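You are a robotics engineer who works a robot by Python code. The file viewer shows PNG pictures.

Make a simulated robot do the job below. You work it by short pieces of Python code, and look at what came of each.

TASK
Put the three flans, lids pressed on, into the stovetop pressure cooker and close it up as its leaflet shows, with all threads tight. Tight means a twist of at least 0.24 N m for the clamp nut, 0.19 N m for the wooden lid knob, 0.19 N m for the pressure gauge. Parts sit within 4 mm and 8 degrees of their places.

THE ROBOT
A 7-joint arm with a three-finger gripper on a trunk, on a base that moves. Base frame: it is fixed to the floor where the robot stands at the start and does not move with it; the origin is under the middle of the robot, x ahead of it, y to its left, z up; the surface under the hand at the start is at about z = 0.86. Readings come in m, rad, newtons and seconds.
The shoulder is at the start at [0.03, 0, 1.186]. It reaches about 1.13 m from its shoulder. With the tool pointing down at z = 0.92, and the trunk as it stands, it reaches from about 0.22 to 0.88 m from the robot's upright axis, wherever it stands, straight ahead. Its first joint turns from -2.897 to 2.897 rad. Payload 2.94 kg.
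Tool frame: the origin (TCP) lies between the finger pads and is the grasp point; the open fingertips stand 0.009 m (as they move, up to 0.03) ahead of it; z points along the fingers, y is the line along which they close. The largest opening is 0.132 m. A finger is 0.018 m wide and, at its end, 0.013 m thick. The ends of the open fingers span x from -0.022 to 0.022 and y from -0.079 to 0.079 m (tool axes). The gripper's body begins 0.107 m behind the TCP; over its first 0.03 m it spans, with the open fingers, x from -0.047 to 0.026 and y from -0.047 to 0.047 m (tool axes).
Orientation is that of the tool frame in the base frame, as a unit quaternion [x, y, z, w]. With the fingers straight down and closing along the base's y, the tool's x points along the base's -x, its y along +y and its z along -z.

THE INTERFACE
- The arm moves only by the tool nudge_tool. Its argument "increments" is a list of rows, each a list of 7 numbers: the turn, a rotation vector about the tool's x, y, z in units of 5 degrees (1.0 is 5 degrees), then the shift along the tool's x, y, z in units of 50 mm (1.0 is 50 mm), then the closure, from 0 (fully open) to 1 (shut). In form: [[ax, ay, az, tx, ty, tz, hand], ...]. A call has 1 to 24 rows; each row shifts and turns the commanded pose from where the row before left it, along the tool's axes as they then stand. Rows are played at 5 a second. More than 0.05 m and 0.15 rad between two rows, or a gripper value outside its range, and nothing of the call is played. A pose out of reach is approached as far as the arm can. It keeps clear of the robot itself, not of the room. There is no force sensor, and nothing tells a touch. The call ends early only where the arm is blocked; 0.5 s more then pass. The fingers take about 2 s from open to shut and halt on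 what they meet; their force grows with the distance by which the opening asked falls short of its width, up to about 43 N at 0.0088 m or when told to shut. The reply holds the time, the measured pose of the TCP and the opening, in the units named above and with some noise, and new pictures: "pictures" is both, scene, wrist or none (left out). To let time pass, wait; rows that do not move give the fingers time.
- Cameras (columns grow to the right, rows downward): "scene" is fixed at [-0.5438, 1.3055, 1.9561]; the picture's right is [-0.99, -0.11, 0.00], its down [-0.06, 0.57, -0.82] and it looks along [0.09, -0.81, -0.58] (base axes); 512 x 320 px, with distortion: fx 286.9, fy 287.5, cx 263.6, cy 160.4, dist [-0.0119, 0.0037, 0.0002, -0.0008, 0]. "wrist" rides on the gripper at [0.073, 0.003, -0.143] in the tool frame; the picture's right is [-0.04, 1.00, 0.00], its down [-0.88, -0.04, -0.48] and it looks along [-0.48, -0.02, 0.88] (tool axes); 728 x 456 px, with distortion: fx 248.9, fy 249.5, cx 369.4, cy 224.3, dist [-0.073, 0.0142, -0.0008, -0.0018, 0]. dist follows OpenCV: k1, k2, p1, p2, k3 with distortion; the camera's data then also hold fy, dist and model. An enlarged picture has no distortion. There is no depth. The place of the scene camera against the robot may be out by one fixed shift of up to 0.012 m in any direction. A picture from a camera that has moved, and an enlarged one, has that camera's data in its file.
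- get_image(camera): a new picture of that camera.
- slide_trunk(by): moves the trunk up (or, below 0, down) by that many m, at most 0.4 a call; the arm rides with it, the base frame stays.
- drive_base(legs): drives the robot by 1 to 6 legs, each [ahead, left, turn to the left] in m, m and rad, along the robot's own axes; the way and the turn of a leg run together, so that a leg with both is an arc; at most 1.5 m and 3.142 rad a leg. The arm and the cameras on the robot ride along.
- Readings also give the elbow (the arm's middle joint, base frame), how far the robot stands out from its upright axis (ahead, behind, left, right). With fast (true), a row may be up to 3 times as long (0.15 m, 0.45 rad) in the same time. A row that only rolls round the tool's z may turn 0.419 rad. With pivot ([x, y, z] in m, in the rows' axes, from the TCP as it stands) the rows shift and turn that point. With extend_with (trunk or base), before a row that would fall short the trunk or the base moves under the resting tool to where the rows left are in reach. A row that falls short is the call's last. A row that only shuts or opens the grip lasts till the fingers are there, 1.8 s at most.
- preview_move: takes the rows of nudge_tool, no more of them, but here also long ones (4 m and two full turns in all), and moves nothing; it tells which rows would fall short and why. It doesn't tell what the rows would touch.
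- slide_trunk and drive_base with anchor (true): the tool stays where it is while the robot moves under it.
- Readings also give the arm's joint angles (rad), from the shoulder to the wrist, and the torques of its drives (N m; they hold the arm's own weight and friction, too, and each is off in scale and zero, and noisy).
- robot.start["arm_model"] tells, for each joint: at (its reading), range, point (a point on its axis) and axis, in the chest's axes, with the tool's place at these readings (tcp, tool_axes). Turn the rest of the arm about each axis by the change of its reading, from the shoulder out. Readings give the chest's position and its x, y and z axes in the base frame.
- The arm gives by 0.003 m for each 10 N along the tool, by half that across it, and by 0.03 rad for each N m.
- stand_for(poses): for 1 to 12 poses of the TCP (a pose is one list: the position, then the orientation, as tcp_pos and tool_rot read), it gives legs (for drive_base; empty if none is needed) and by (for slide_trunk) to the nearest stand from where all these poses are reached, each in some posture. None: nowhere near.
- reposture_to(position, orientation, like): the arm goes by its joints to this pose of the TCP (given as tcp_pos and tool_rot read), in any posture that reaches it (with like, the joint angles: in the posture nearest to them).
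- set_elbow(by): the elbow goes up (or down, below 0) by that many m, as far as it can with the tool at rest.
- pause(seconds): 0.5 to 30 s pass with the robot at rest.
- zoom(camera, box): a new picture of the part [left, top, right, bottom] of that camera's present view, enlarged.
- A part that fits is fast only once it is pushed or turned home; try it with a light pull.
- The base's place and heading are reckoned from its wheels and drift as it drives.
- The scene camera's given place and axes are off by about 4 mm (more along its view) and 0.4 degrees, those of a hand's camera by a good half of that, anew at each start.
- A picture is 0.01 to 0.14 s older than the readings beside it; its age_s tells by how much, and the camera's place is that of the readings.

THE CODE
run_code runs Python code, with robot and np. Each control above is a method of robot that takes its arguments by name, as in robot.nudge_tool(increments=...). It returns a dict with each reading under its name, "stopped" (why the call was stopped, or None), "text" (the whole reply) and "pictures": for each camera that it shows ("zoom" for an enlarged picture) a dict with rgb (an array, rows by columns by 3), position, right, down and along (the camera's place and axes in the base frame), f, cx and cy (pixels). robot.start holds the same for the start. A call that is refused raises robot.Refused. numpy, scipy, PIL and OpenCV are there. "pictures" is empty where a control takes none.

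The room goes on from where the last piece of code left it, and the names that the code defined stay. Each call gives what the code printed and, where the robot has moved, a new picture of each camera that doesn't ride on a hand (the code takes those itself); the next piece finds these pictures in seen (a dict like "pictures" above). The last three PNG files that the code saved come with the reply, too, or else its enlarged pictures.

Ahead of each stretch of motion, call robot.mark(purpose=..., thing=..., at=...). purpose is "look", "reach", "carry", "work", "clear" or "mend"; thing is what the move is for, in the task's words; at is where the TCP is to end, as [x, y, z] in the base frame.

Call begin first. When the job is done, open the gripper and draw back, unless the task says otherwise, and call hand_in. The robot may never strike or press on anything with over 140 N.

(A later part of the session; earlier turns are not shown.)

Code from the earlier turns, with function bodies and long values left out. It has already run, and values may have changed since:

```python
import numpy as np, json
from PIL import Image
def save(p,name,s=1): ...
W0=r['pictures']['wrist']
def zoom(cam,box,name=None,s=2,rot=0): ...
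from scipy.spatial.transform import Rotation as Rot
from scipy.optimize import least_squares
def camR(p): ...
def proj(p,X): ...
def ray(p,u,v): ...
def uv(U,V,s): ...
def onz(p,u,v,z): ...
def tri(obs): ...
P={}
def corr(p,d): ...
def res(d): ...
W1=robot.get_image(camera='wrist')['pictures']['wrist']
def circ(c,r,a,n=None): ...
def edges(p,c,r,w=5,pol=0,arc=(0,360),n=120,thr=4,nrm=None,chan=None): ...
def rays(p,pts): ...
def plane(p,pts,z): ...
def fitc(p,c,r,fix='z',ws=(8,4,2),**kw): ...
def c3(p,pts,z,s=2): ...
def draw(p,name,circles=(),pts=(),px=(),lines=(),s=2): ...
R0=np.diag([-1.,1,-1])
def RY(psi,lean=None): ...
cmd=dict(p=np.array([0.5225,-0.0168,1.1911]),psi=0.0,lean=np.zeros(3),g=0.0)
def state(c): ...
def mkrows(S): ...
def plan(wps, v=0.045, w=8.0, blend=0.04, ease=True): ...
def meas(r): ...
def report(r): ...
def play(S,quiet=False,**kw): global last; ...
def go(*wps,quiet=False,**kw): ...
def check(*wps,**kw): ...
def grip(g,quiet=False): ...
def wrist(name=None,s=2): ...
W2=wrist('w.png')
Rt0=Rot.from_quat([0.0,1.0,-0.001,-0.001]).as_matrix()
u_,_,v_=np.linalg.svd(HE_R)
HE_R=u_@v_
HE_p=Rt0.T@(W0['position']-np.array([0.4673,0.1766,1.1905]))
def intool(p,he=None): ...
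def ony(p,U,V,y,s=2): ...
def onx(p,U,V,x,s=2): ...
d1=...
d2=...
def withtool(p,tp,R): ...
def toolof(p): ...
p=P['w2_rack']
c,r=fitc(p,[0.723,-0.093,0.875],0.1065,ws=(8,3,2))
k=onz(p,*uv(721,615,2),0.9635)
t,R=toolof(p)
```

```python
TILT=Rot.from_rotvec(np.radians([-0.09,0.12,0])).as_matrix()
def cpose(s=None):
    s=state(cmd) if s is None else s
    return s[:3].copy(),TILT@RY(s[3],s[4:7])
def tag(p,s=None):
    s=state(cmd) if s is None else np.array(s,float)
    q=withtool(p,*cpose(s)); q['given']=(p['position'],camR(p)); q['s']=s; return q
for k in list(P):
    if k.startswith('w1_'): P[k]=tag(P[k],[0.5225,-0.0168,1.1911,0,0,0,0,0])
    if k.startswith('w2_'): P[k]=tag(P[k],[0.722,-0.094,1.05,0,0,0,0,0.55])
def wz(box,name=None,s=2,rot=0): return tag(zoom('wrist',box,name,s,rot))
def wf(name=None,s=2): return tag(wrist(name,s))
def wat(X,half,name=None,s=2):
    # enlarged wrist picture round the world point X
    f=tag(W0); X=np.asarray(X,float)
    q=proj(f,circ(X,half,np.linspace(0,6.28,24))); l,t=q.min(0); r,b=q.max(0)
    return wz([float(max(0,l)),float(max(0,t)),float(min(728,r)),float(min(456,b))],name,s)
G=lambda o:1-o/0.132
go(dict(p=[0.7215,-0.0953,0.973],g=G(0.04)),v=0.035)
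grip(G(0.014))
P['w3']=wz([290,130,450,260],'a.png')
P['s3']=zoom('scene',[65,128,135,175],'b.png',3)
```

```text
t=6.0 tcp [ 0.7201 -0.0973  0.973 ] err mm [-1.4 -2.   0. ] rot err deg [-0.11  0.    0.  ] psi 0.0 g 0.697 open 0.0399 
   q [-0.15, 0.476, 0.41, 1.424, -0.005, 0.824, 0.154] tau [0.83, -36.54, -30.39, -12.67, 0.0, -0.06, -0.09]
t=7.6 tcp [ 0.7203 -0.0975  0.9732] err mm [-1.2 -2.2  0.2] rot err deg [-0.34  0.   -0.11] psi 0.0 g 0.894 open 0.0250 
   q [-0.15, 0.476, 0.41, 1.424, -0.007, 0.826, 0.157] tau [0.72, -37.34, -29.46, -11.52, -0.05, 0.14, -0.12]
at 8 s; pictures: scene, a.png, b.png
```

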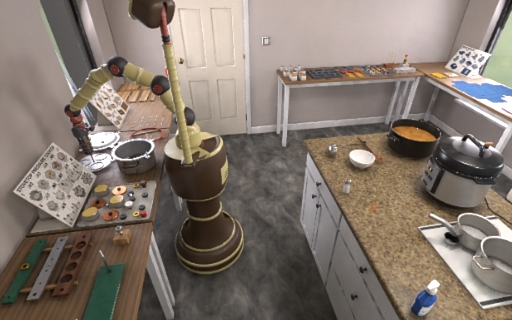

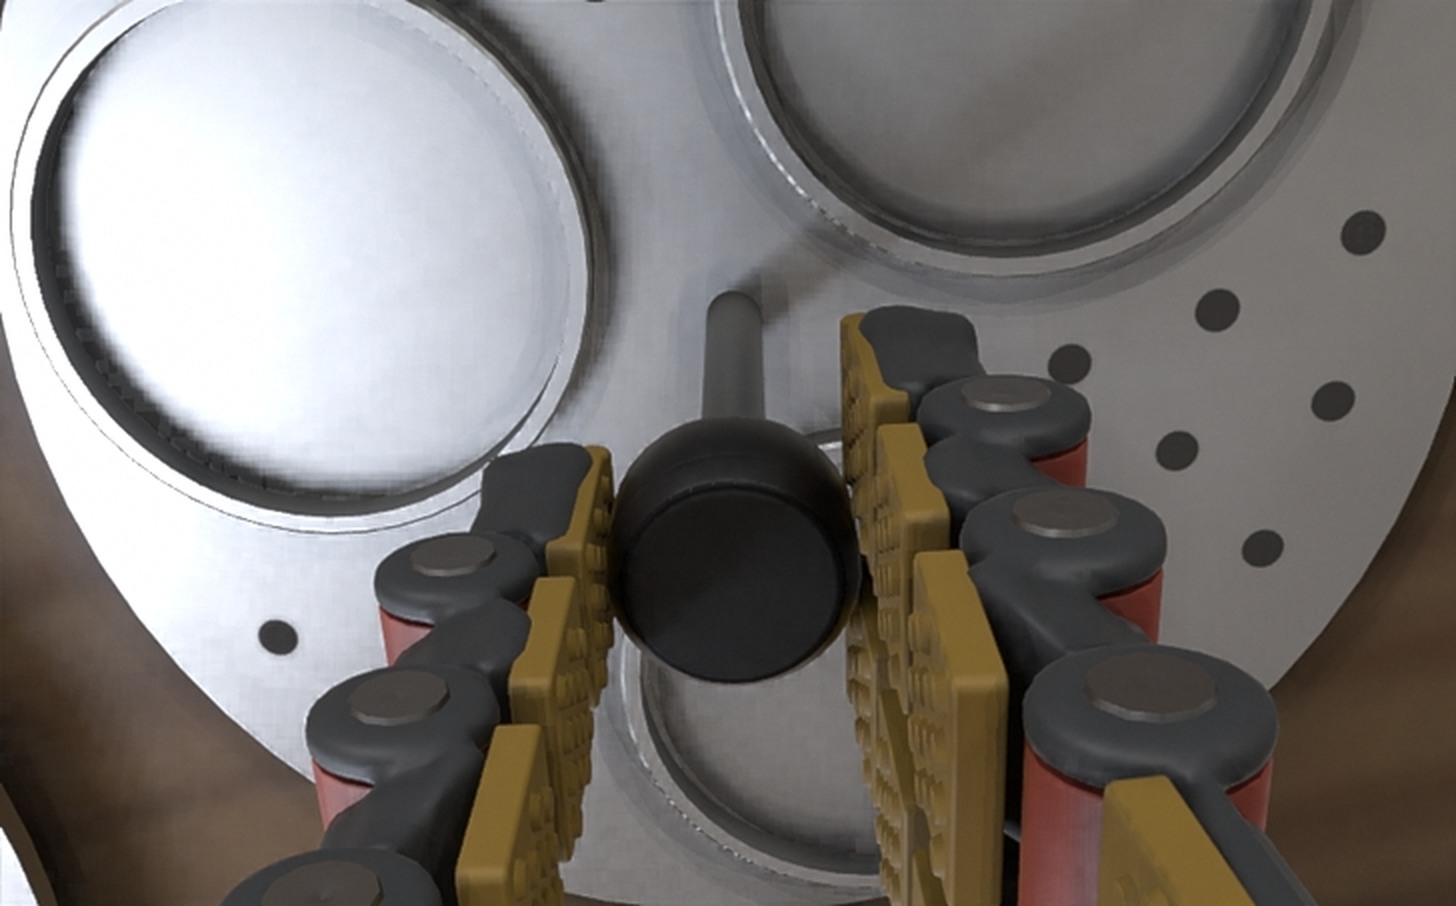

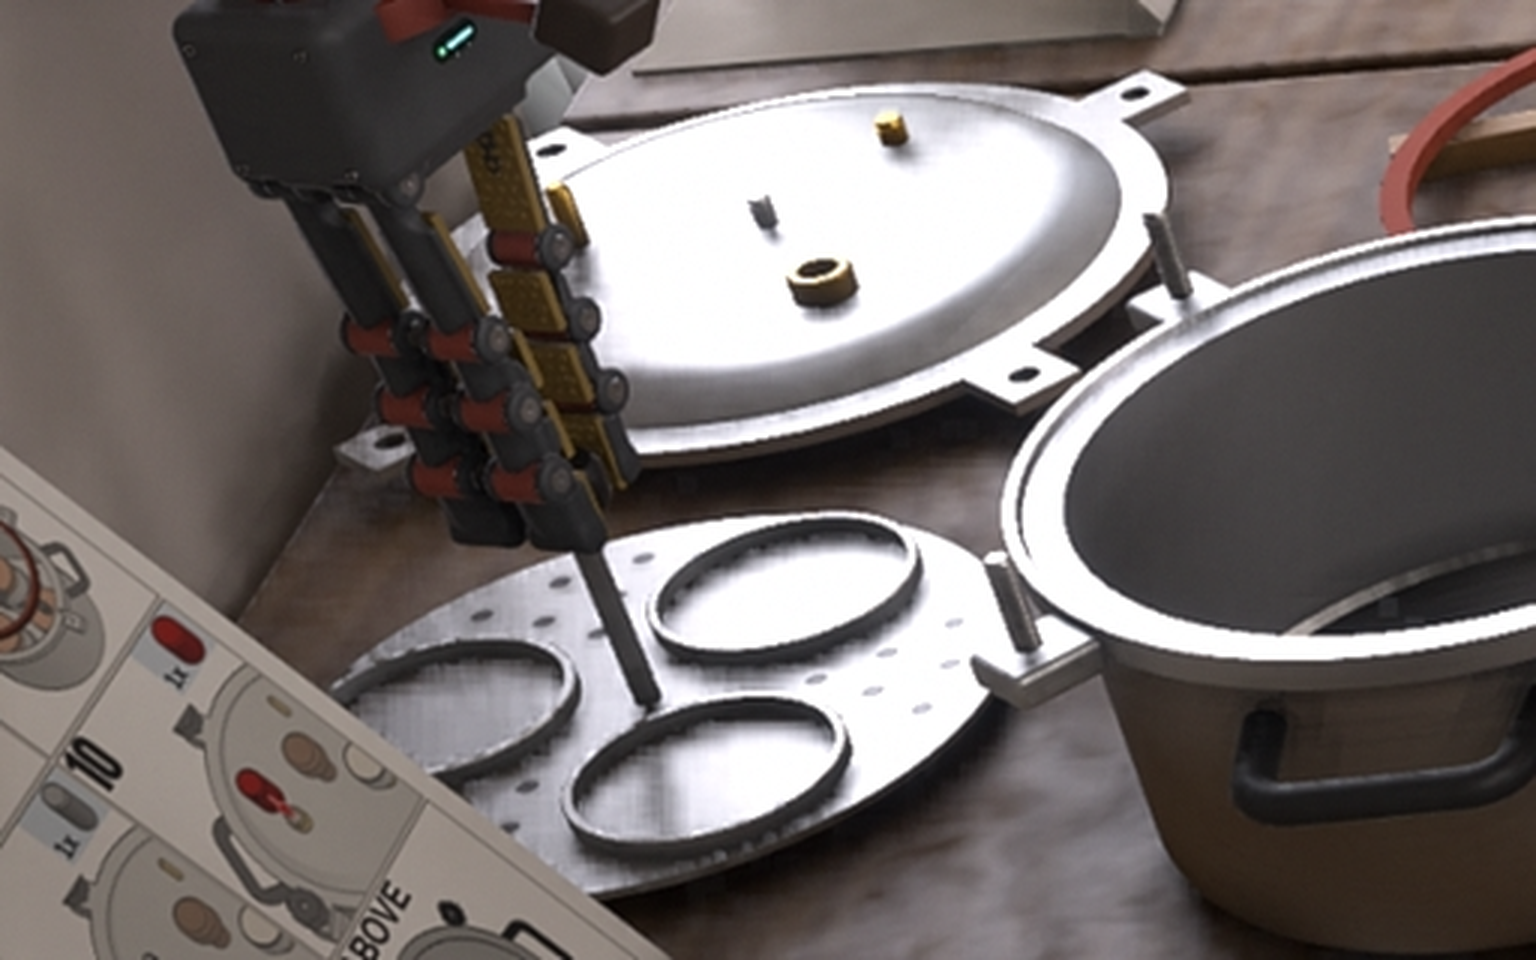

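```python
P['w3_rack']=wz([260,20,480,260])
p=P['w3_rack']
c,r=fitc(p,[0.7215,-0.0955,0.876],0.1065,ws=(8,3,2)); print('rack',c,r,fitc.info)
p=P['w2_rack']
c,r=fitc(p,[0.7215,-0.0955,0.876],0.1065,ws=(8,3,2)); print('rack w2',c,r,fitc.info)
p=P['w1_rack']
c,r=fitc(p,[0.7215,-0.0955,0.876],0.1065,ws=(12,3,2)); print('rack w1',c,r,fitc.info)
p=P['w1_pot']
c,r=fitc(p,*c3(p,[(381,270),(430,75),(600,735),(850,787),(1050,690),(1137,430),(1040,90)],0.983),ws=(3,2)); print('pot',c,r,fitc.info)
for U,V in [(166,133),(1194,654),(620,866)]:
    X=onz(p,*uv(U,V,2),1.013); print(X,np.degrees(np.arctan2(*(X-c)[1::-1])),np.hypot(*(X-c)[:2]))
robot.mark(purpose='carry',thing='rack',at=[0.437,-0.122,0.978])
go(dict(z=1.145,b=0.05),dict(p=[0.437,-0.122,1.135],psi=-2))
P['w4']=wf('w.png')
```

```text
rack [ 0.7213 -0.0947  0.876 ] 0.10564681673414168 n=89/90 rms=0.08mm
rack w2 [ 0.7217 -0.0954  0.876 ] 0.10619991602753712 n=103/105 rms=0.10mm
rack w1 [ 0.7222 -0.0953  0.876 ] 0.10671003785313725 n=118/118 rms=0.10mm
pot [ 0.4374 -0.1228  0.983 ] 0.10983262076779009 n=98/99 rms=0.09mm
[ 0.3708 -0.2478  1.013 ] -118.0343742946935 0.14162833071321312
[0.5026 0.0012 1.013 ] 62.247931628882576 0.14008959961377646
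[ 0.5622 -0.1893  1.013 ] -28.036549732748956 0.1414917268844746
t=10.3 tcp [ 0.4363 -0.1225  1.1346] err mm [-0.7 -0.5 -0.4] rot err deg [-0.34  0.24  0.17] psi -2.0 g 0.894 open 0.0250 
   q [-0.194, -0.309, 0.422, 2.094, -0.003, 0.937, 0.229] tau [0.44, -14.88, -22.72, -14.36, 0.05, 0.03, -0.08]
at 10 s; pictures: scene, w.png
```

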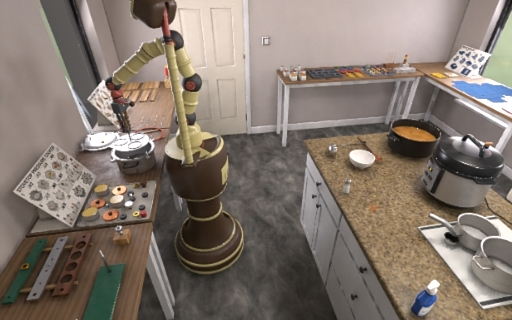

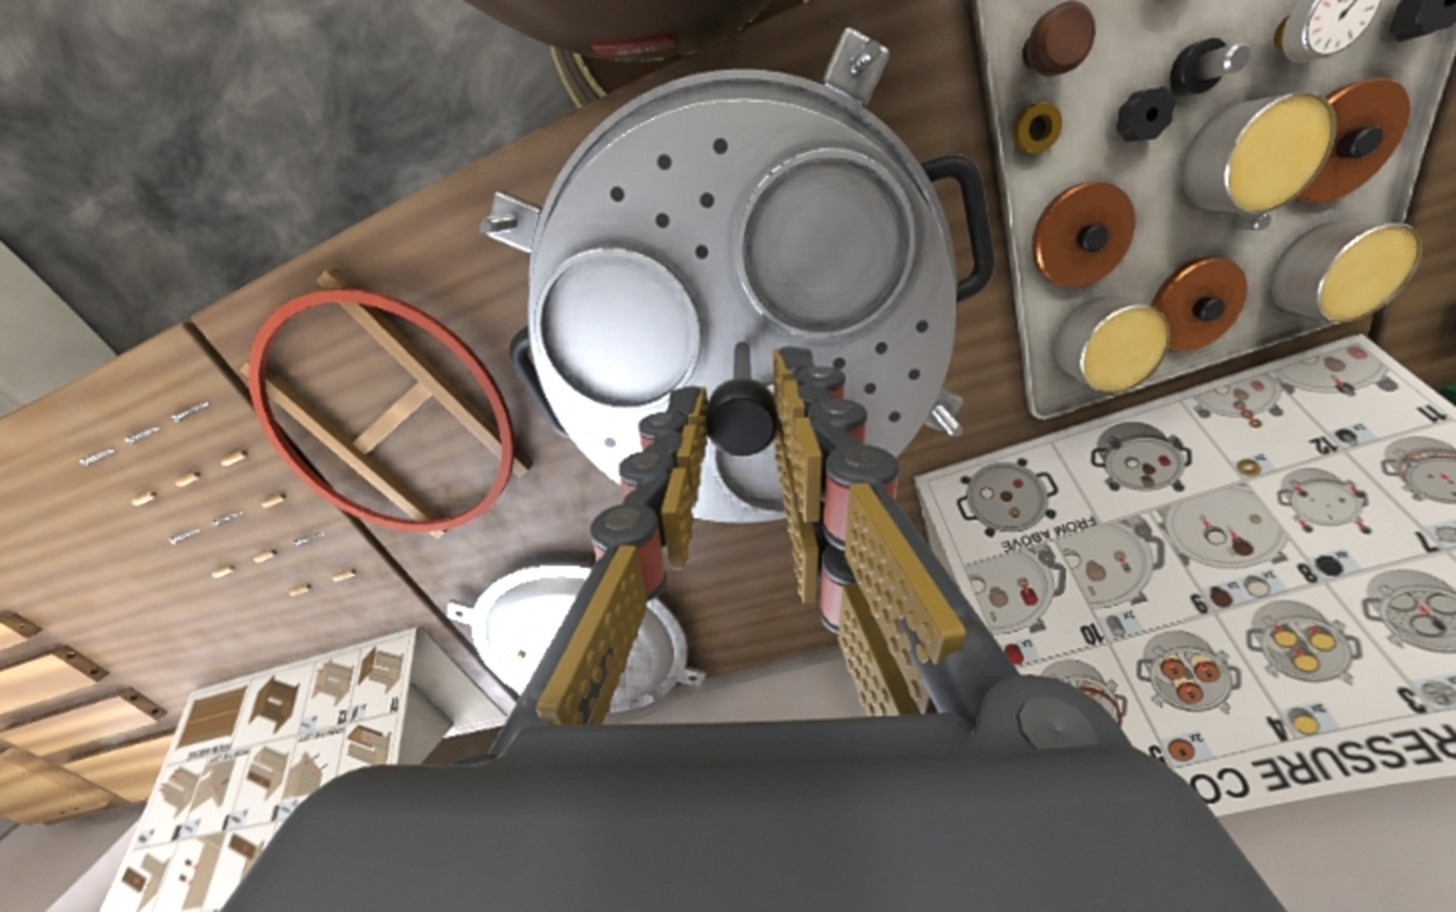

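```python
P['w4_pot']=wz([230,5,510,265],'a.png')
P['w4_tray']=wz([490,0,728,215],'b.png')
P['w4_gask']=wz([110,125,275,275])
p=P['w4_pot']; cs=[]
zr=0.876+1.135-0.973
c,r=fitc(p,[0.437,-0.122,zr],0.1057,ws=(5,3,2),arc=(70,290)); print('rack',c,r,fitc.info); cs.append((c,r))
c,r=fitc(p,[0.4374,-0.1228,0.987],0.1253,ws=(4,2,1.5),arc=(120,250)); print('pot outer',c,r,fitc.info); cs.append((c,r))
cs.append(([0.4374,-0.1228,0.983],0.1098))
draw(p,'a.png',cs,pts=[[0.4374+0.1414*np.cos(a),-0.1228+0.1414*np.sin(a),1.013] for a in np.radians([62,152,242,332])])
P['s4']=zoom('scene',[95,115,175,175],'c.png',3)
```

```text
rack [ 0.4367 -0.1216  1.038 ] 0.10563338836905958 n=105/110 rms=0.13mm
pot outer [ 0.4369 -0.1211  0.987 ] 0.1249853980648632 n=113/113 rms=0.09mm
at 10 s; pictures: b.png, a.png, c.png
```

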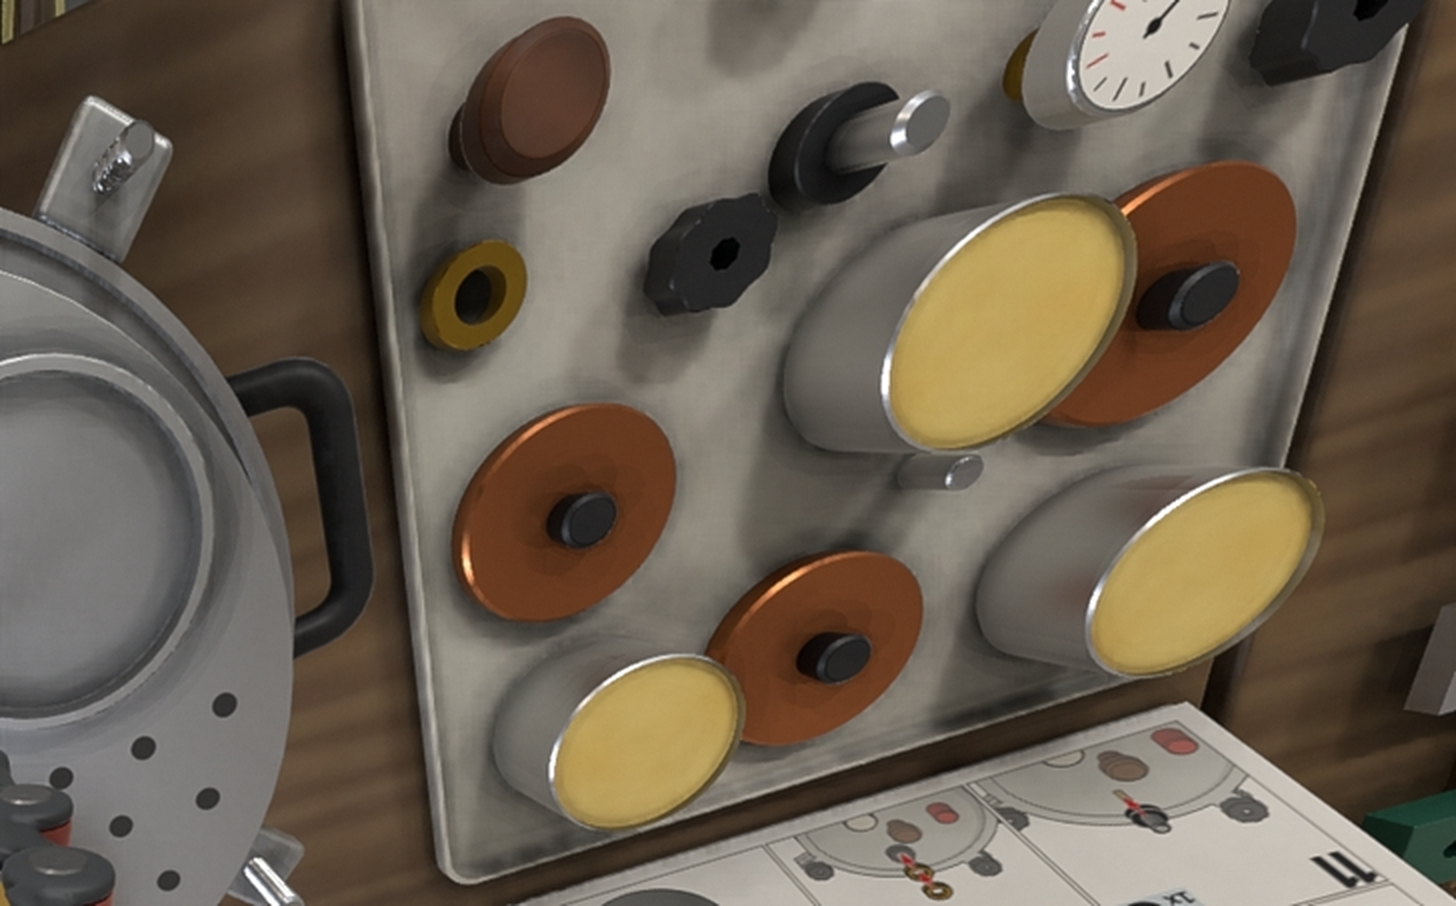

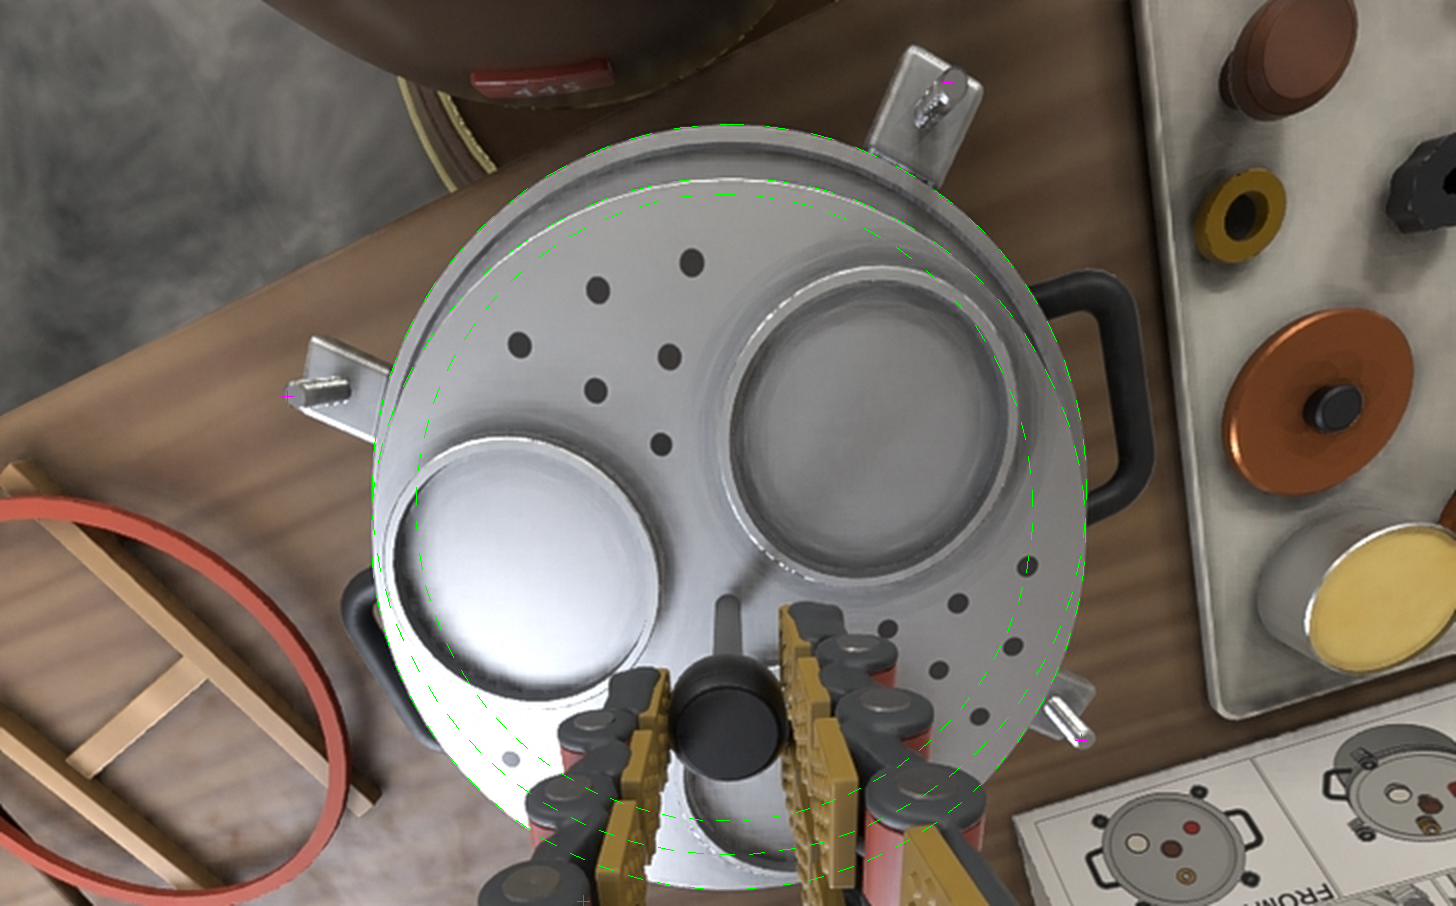

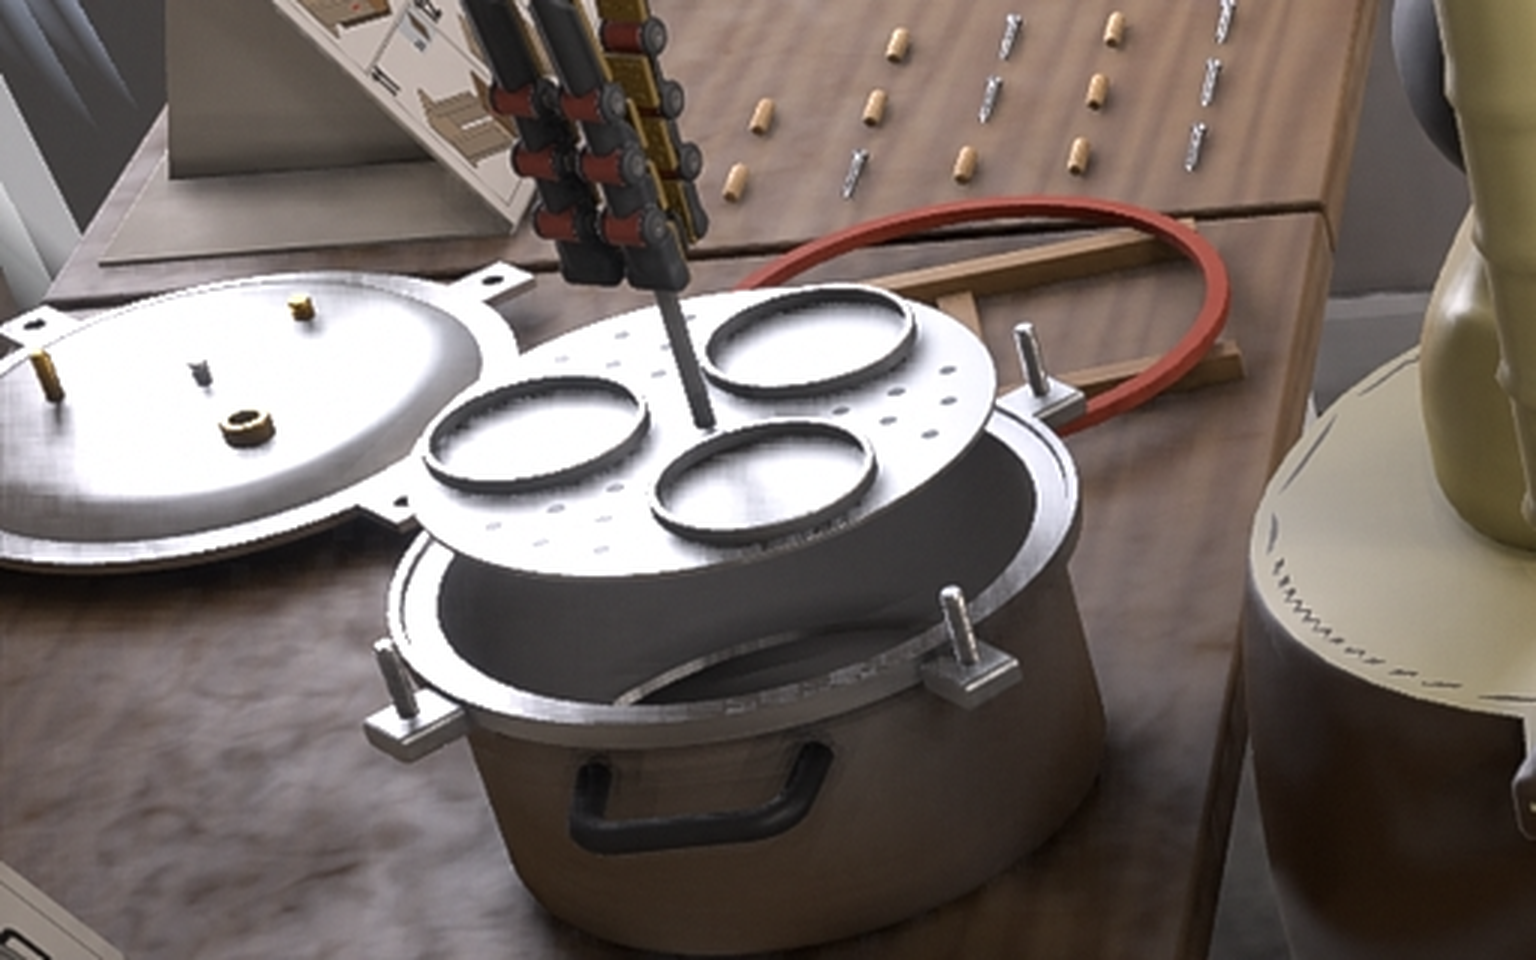

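```python
p=P['w1_pot']
for pts in ([(566,340),(640,145),(820,62),(1000,135),(900,718),(720,665),(600,500)],[(579,340),(650,160),(820,81),(1000,152),(900,708),(725,655),(610,495)]):
    for z in (0.865,0.87,0.875): print(z,c3(p,pts,z))
im=Image.fromarray(P['w1_tray']['rgb']).resize((1456,906),Image.LANCZOS); im.save('a.png')
Cw={'l1':((523,513),(588,519)),'l2':((814,659),(842,658)),'l3':((1035,315),(1210,294)),'pin':((868,477),(966,471)),'reg':((677,138),(926,122)),
    'n1':((572,258),(725,253)),'gauge':((871,57),(1155,26)),'wood':((318,92),(548,88)),'r1':((372,288),(480,293))}
for k in ('w0_tray','w0_pot','w0_rack'): P[k+'_t']=tag(P[k],[0.4673,0.1766,1.1905,0,0,0,0,0])
for k,(a,b) in Cw.items(): print(k,tri([(P['w0_tray_t'],*uv(*a,2)),(P['w4_tray'],*uv(*b,2))]))
```

```text
0.865 (array([ 0.438 , -0.1249,  0.865 ]), 0.11231816935894652)
0.87 (array([ 0.4381, -0.1237,  0.87  ]), 0.11112178849765125)
0.875 (array([ 0.4382, -0.1225,  0.875 ]), 0.10992540763635807)
0.865 (array([ 0.4381, -0.1244,  0.865 ]), 0.1077448018538017)
0.87 (array([ 0.4382, -0.1232,  0.87  ]), 0.10659713518884951)
0.875 (array([ 0.4383, -0.1221,  0.875 ]), 0.10544946852389554)
l1 (array([0.4135, 0.1449, 0.8931]), [0.0008242357238421535, 0.0008242357238421006])
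l2 (array([0.4723, 0.2593, 0.8925]), [0.0005478196988829756, 0.0005478196988830367])
l3 (array([0.3581, 0.3303, 0.895 ]), [0.00047522886640599037, 0.0004752288664059235])
pin (array([0.4069, 0.2758, 0.8936]), [0.0003641653950428185, 0.0003641653950428859])
reg (array([0.307 , 0.2038, 0.9094]), [0.00042797968709103125, 0.0004279796870910564])
n1 (array([0.3344, 0.1681, 0.8918]), [0.0006896180733641026, 0.0006896180733641978])
gauge (array([0.2886, 0.2652, 0.9043]), [0.00034866804499193623, 0.0003486680449918884])
wood (array([0.2902, 0.0905, 0.9069]), [0.0006632978990196717, 0.0006632978990195989])
r1 (array([0.3389, 0.0954, 0.8817]), [0.0007365647088899768, 0.0007365647088899948])
at 10 s; pictures: a.png
```

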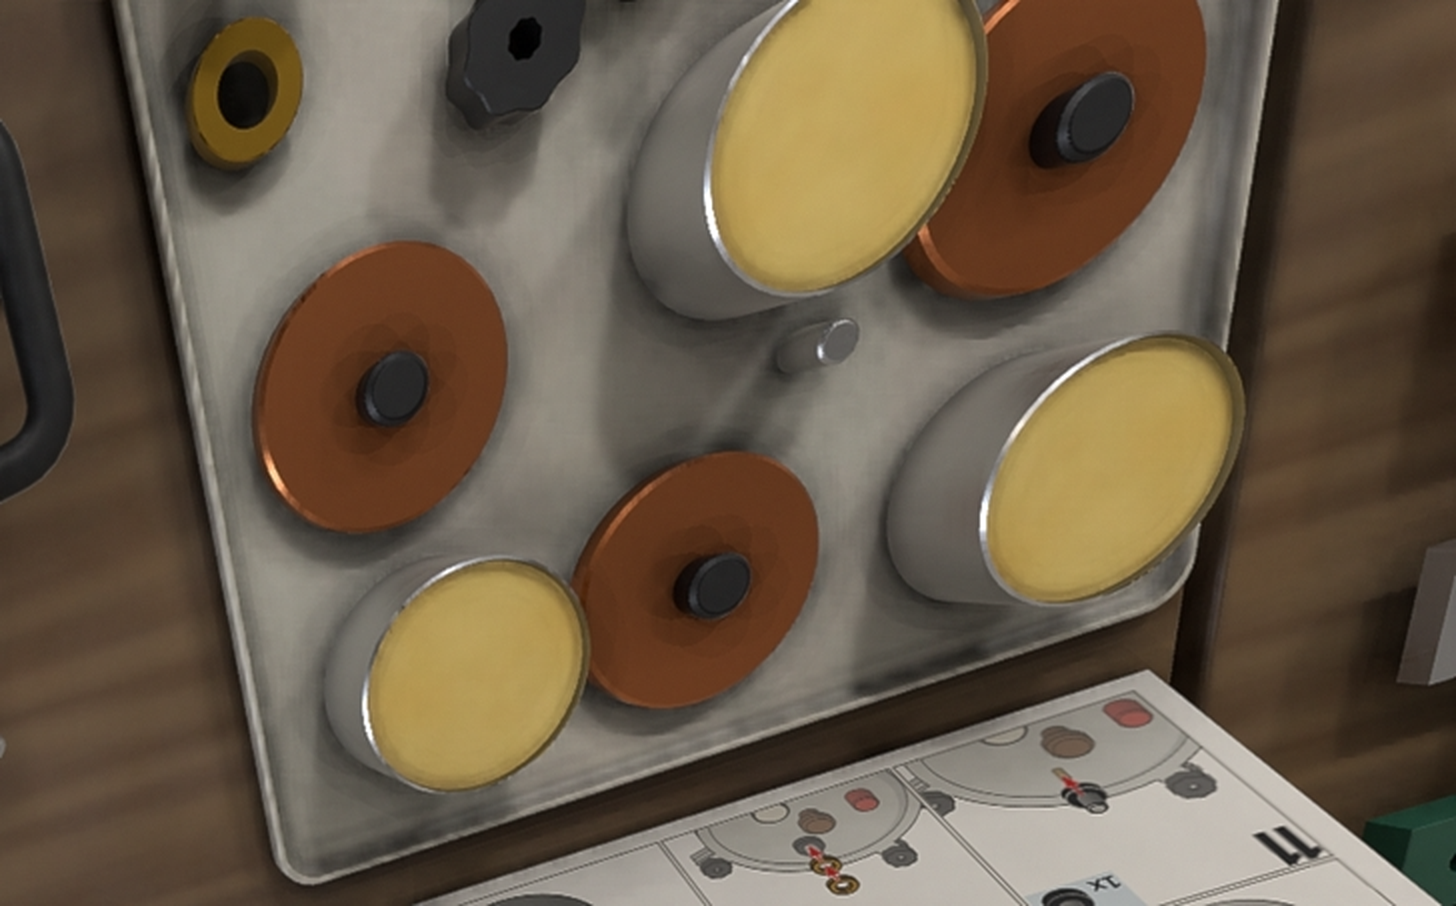

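```python
go(dict(p=[0.4372,-0.1216,1.06],b=0.0),dict(z=0.995,v=0.03,b=0.0),dict(z=0.977,v=0.008),v=0.03)
P['w5']=wz([230,5,510,265],'a.png')
p=P['w5']; cs=[]
c,r=fitc(p,[0.437,-0.1213,0.880],0.1057,ws=(5,3,2),arc=(70,290)); print('rack',c,r,fitc.info); cs.append((c,r))
draw(p,'a.png',cs)
P['w5f']=wf('w.png')
```

```text
t=12.1 tcp [ 0.4367 -0.1225  0.9787] err mm [-0.5 -0.9  1.7] rot err deg [-0.23  0.    0.17] psi -2.0 g 0.894 open 0.0248 
   q [-0.195, -0.147, 0.637, 2.122, -0.007, 0.527, 0.234] tau [0.25, -17.73, -22.23, -9.6, -0.15, 0.12, -0.03]
rack [ 0.437  -0.1213  0.88  ] 0.1056044627252045 n=99/100 rms=0.11mm
at 12 s; pictures: scene, a.png, w.png
```

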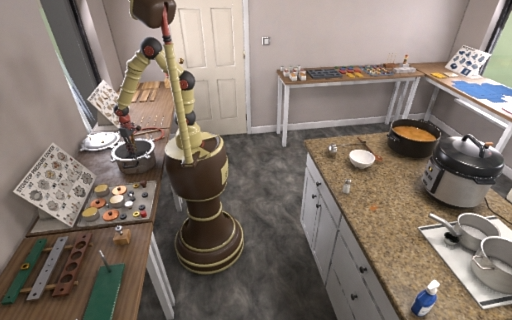

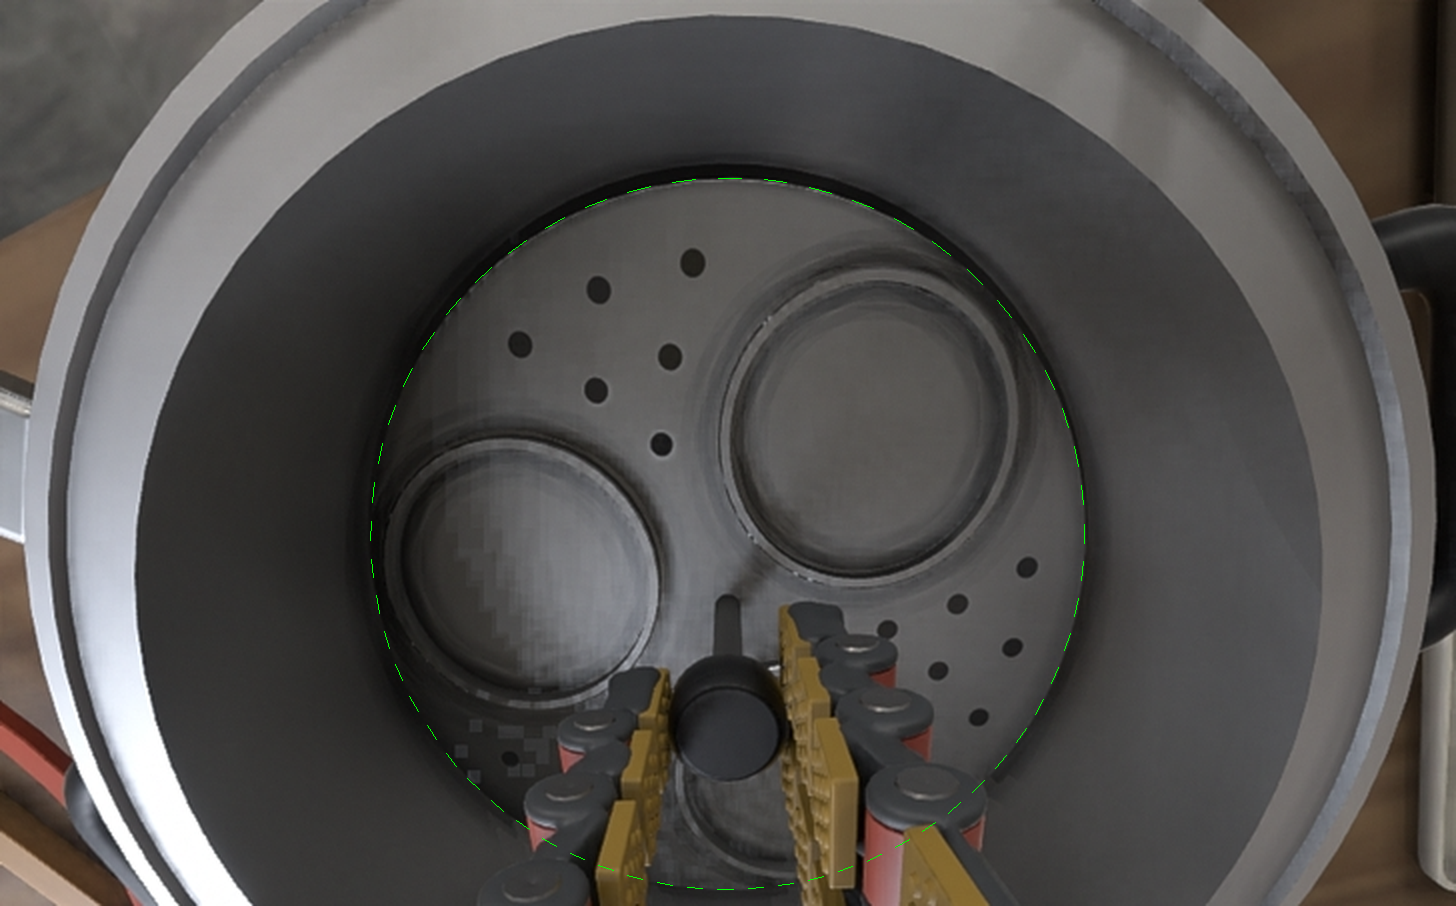

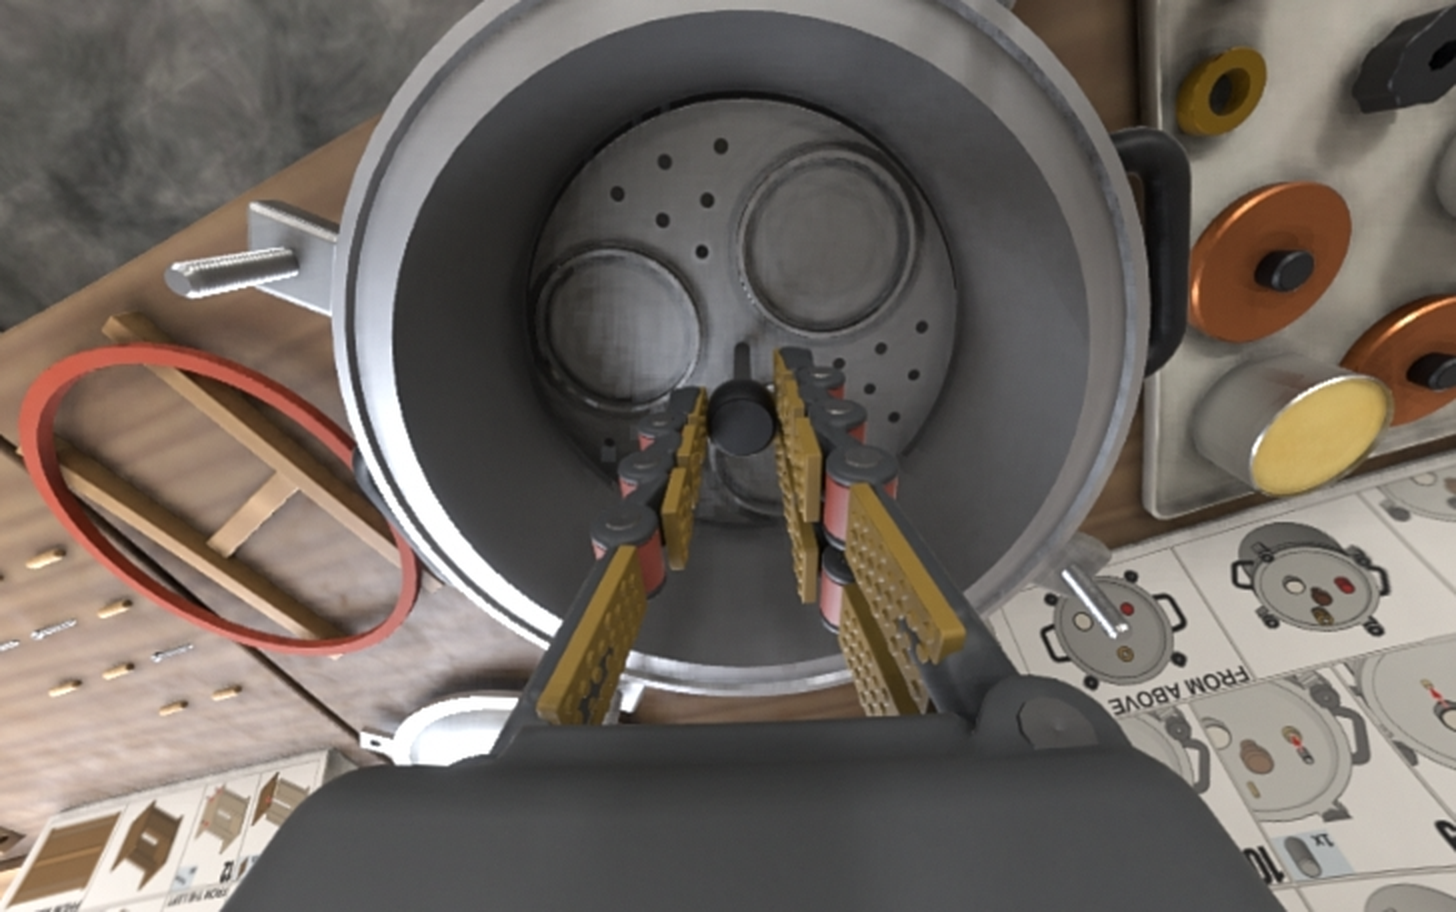

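```python
s5=state(cmd); s5[2]=0.9788
def wz5(box,name=None): return tag(zoom('wrist',box,name),s5)
P['w5']=tag(P['w5'],s5); P['w5f']=tag(P['w5f'],s5)
P['w5_rim']=wz5([150,0,590,330]); P['w5_gask']=wz5([0,155,225,335],'b.png'); P['w5_B']=wz5([75,85,235,185],'c.png')
def joint(obs,c,r,ws=(3,2),fixr=False):
    # obs: list of (picture, kwargs of edges)
    x=np.r_[c,r]
    for w in ws:
        E=[edges(p,x[:3],x[3],w=w,**kw) for p,kw in obs]
        def f(x):
            o=[]
            for (p,kw),e in zip(obs,E):
                X=plane(p,e,x[2]); o.append(np.hypot(X[:,0]-x[0],X[:,1]-x[1])-(r if fixr else x[3]))
            return np.concatenate(o)
        s=least_squares(f,x,loss='cauchy',f_scale=0.0005,x_scale=0.001); x=s.x
    joint.info='n=%d rms=%.2f'%(len(s.fun),1000*np.sqrt(np.median(s.fun**2)))
    return x[:3],x[3]
p=P['w5']
for nm,pts in dict(inner=[(137,570),(230,270),(720,15),(1100,150),(1322,560),(200,830)],lipbot=[(66,500),(150,250),(300,50),(1200,100),(1390,500),(1330,780)],liptop=[(47,500),(130,245),(280,45),(1220,85),(1407,500),(1350,780)],outer=[(24,500),(110,190),(250,20),(1250,60),(1436,500),(1380,780)]).items():
    for z in (0.98,0.985): print(nm,c3(p,pts,z))
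c,r=fitc(P['w5_rim'],*c3(p,[(137,570),(230,270),(720,15),(1100,150),(1322,560),(200,830)],0.983),ws=(3,2),arc=(60,300)); print('inner w5',c,r,fitc.info)
c2,r2=fitc(P['w5_rim'],*c3(p,[(24,500),(110,190),(250,20),(1250,60),(1436,500),(1380,780)],0.987),ws=(3,2),arc=(60,300)); print('outer w5',c2,r2,fitc.info)
draw(P['w5_rim'],'a.png',[(c,r),(c2,r2)])
for nm,a,b in [('Btop',('w5f',178,279),('w4_pot',294,394)),('Dtop',('w5f',1118,631),('w4_pot',1087,738))]:
    print(nm,tri([(P[k],*uv(U,V,2)) for k,U,V in (a,b)]))
```

```text
inner (array([ 0.4374, -0.1217,  0.98  ]), 0.11002171560356658)
inner (array([ 0.4348, -0.1215,  0.985 ]), 0.10615054048740152)
lipbot (array([ 0.4373, -0.1218,  0.98  ]), 0.12072520348901196)
lipbot (array([ 0.4347, -0.1216,  0.985 ]), 0.11647742021207645)
liptop (array([ 0.4392, -0.1219,  0.98  ]), 0.12441421288505754)
liptop (array([ 0.4365, -0.1217,  0.985 ]), 0.12003662976543568)
outer (array([ 0.4405, -0.1217,  0.98  ]), 0.12960304772234507)
outer (array([ 0.4378, -0.1215,  0.985 ]), 0.12504289256961582)
inner w5 [ 0.4353 -0.1215  0.983 ] 0.10760424784939235 n=120/120 rms=0.09mm
outer w5 [ 0.4349 -0.1214  0.987 ] 0.12237810496644916 n=91/92 rms=0.11mm
Btop (array([ 0.3703, -0.2469,  1.0105]), [0.0002433035233619717, 0.0002433035233619583])
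Dtop (array([0.5065, 0.0058, 1.0071]), [0.001022946812789257, 0.0010229468127892626])
at 12 s; pictures: b.png, c.png, a.png
```

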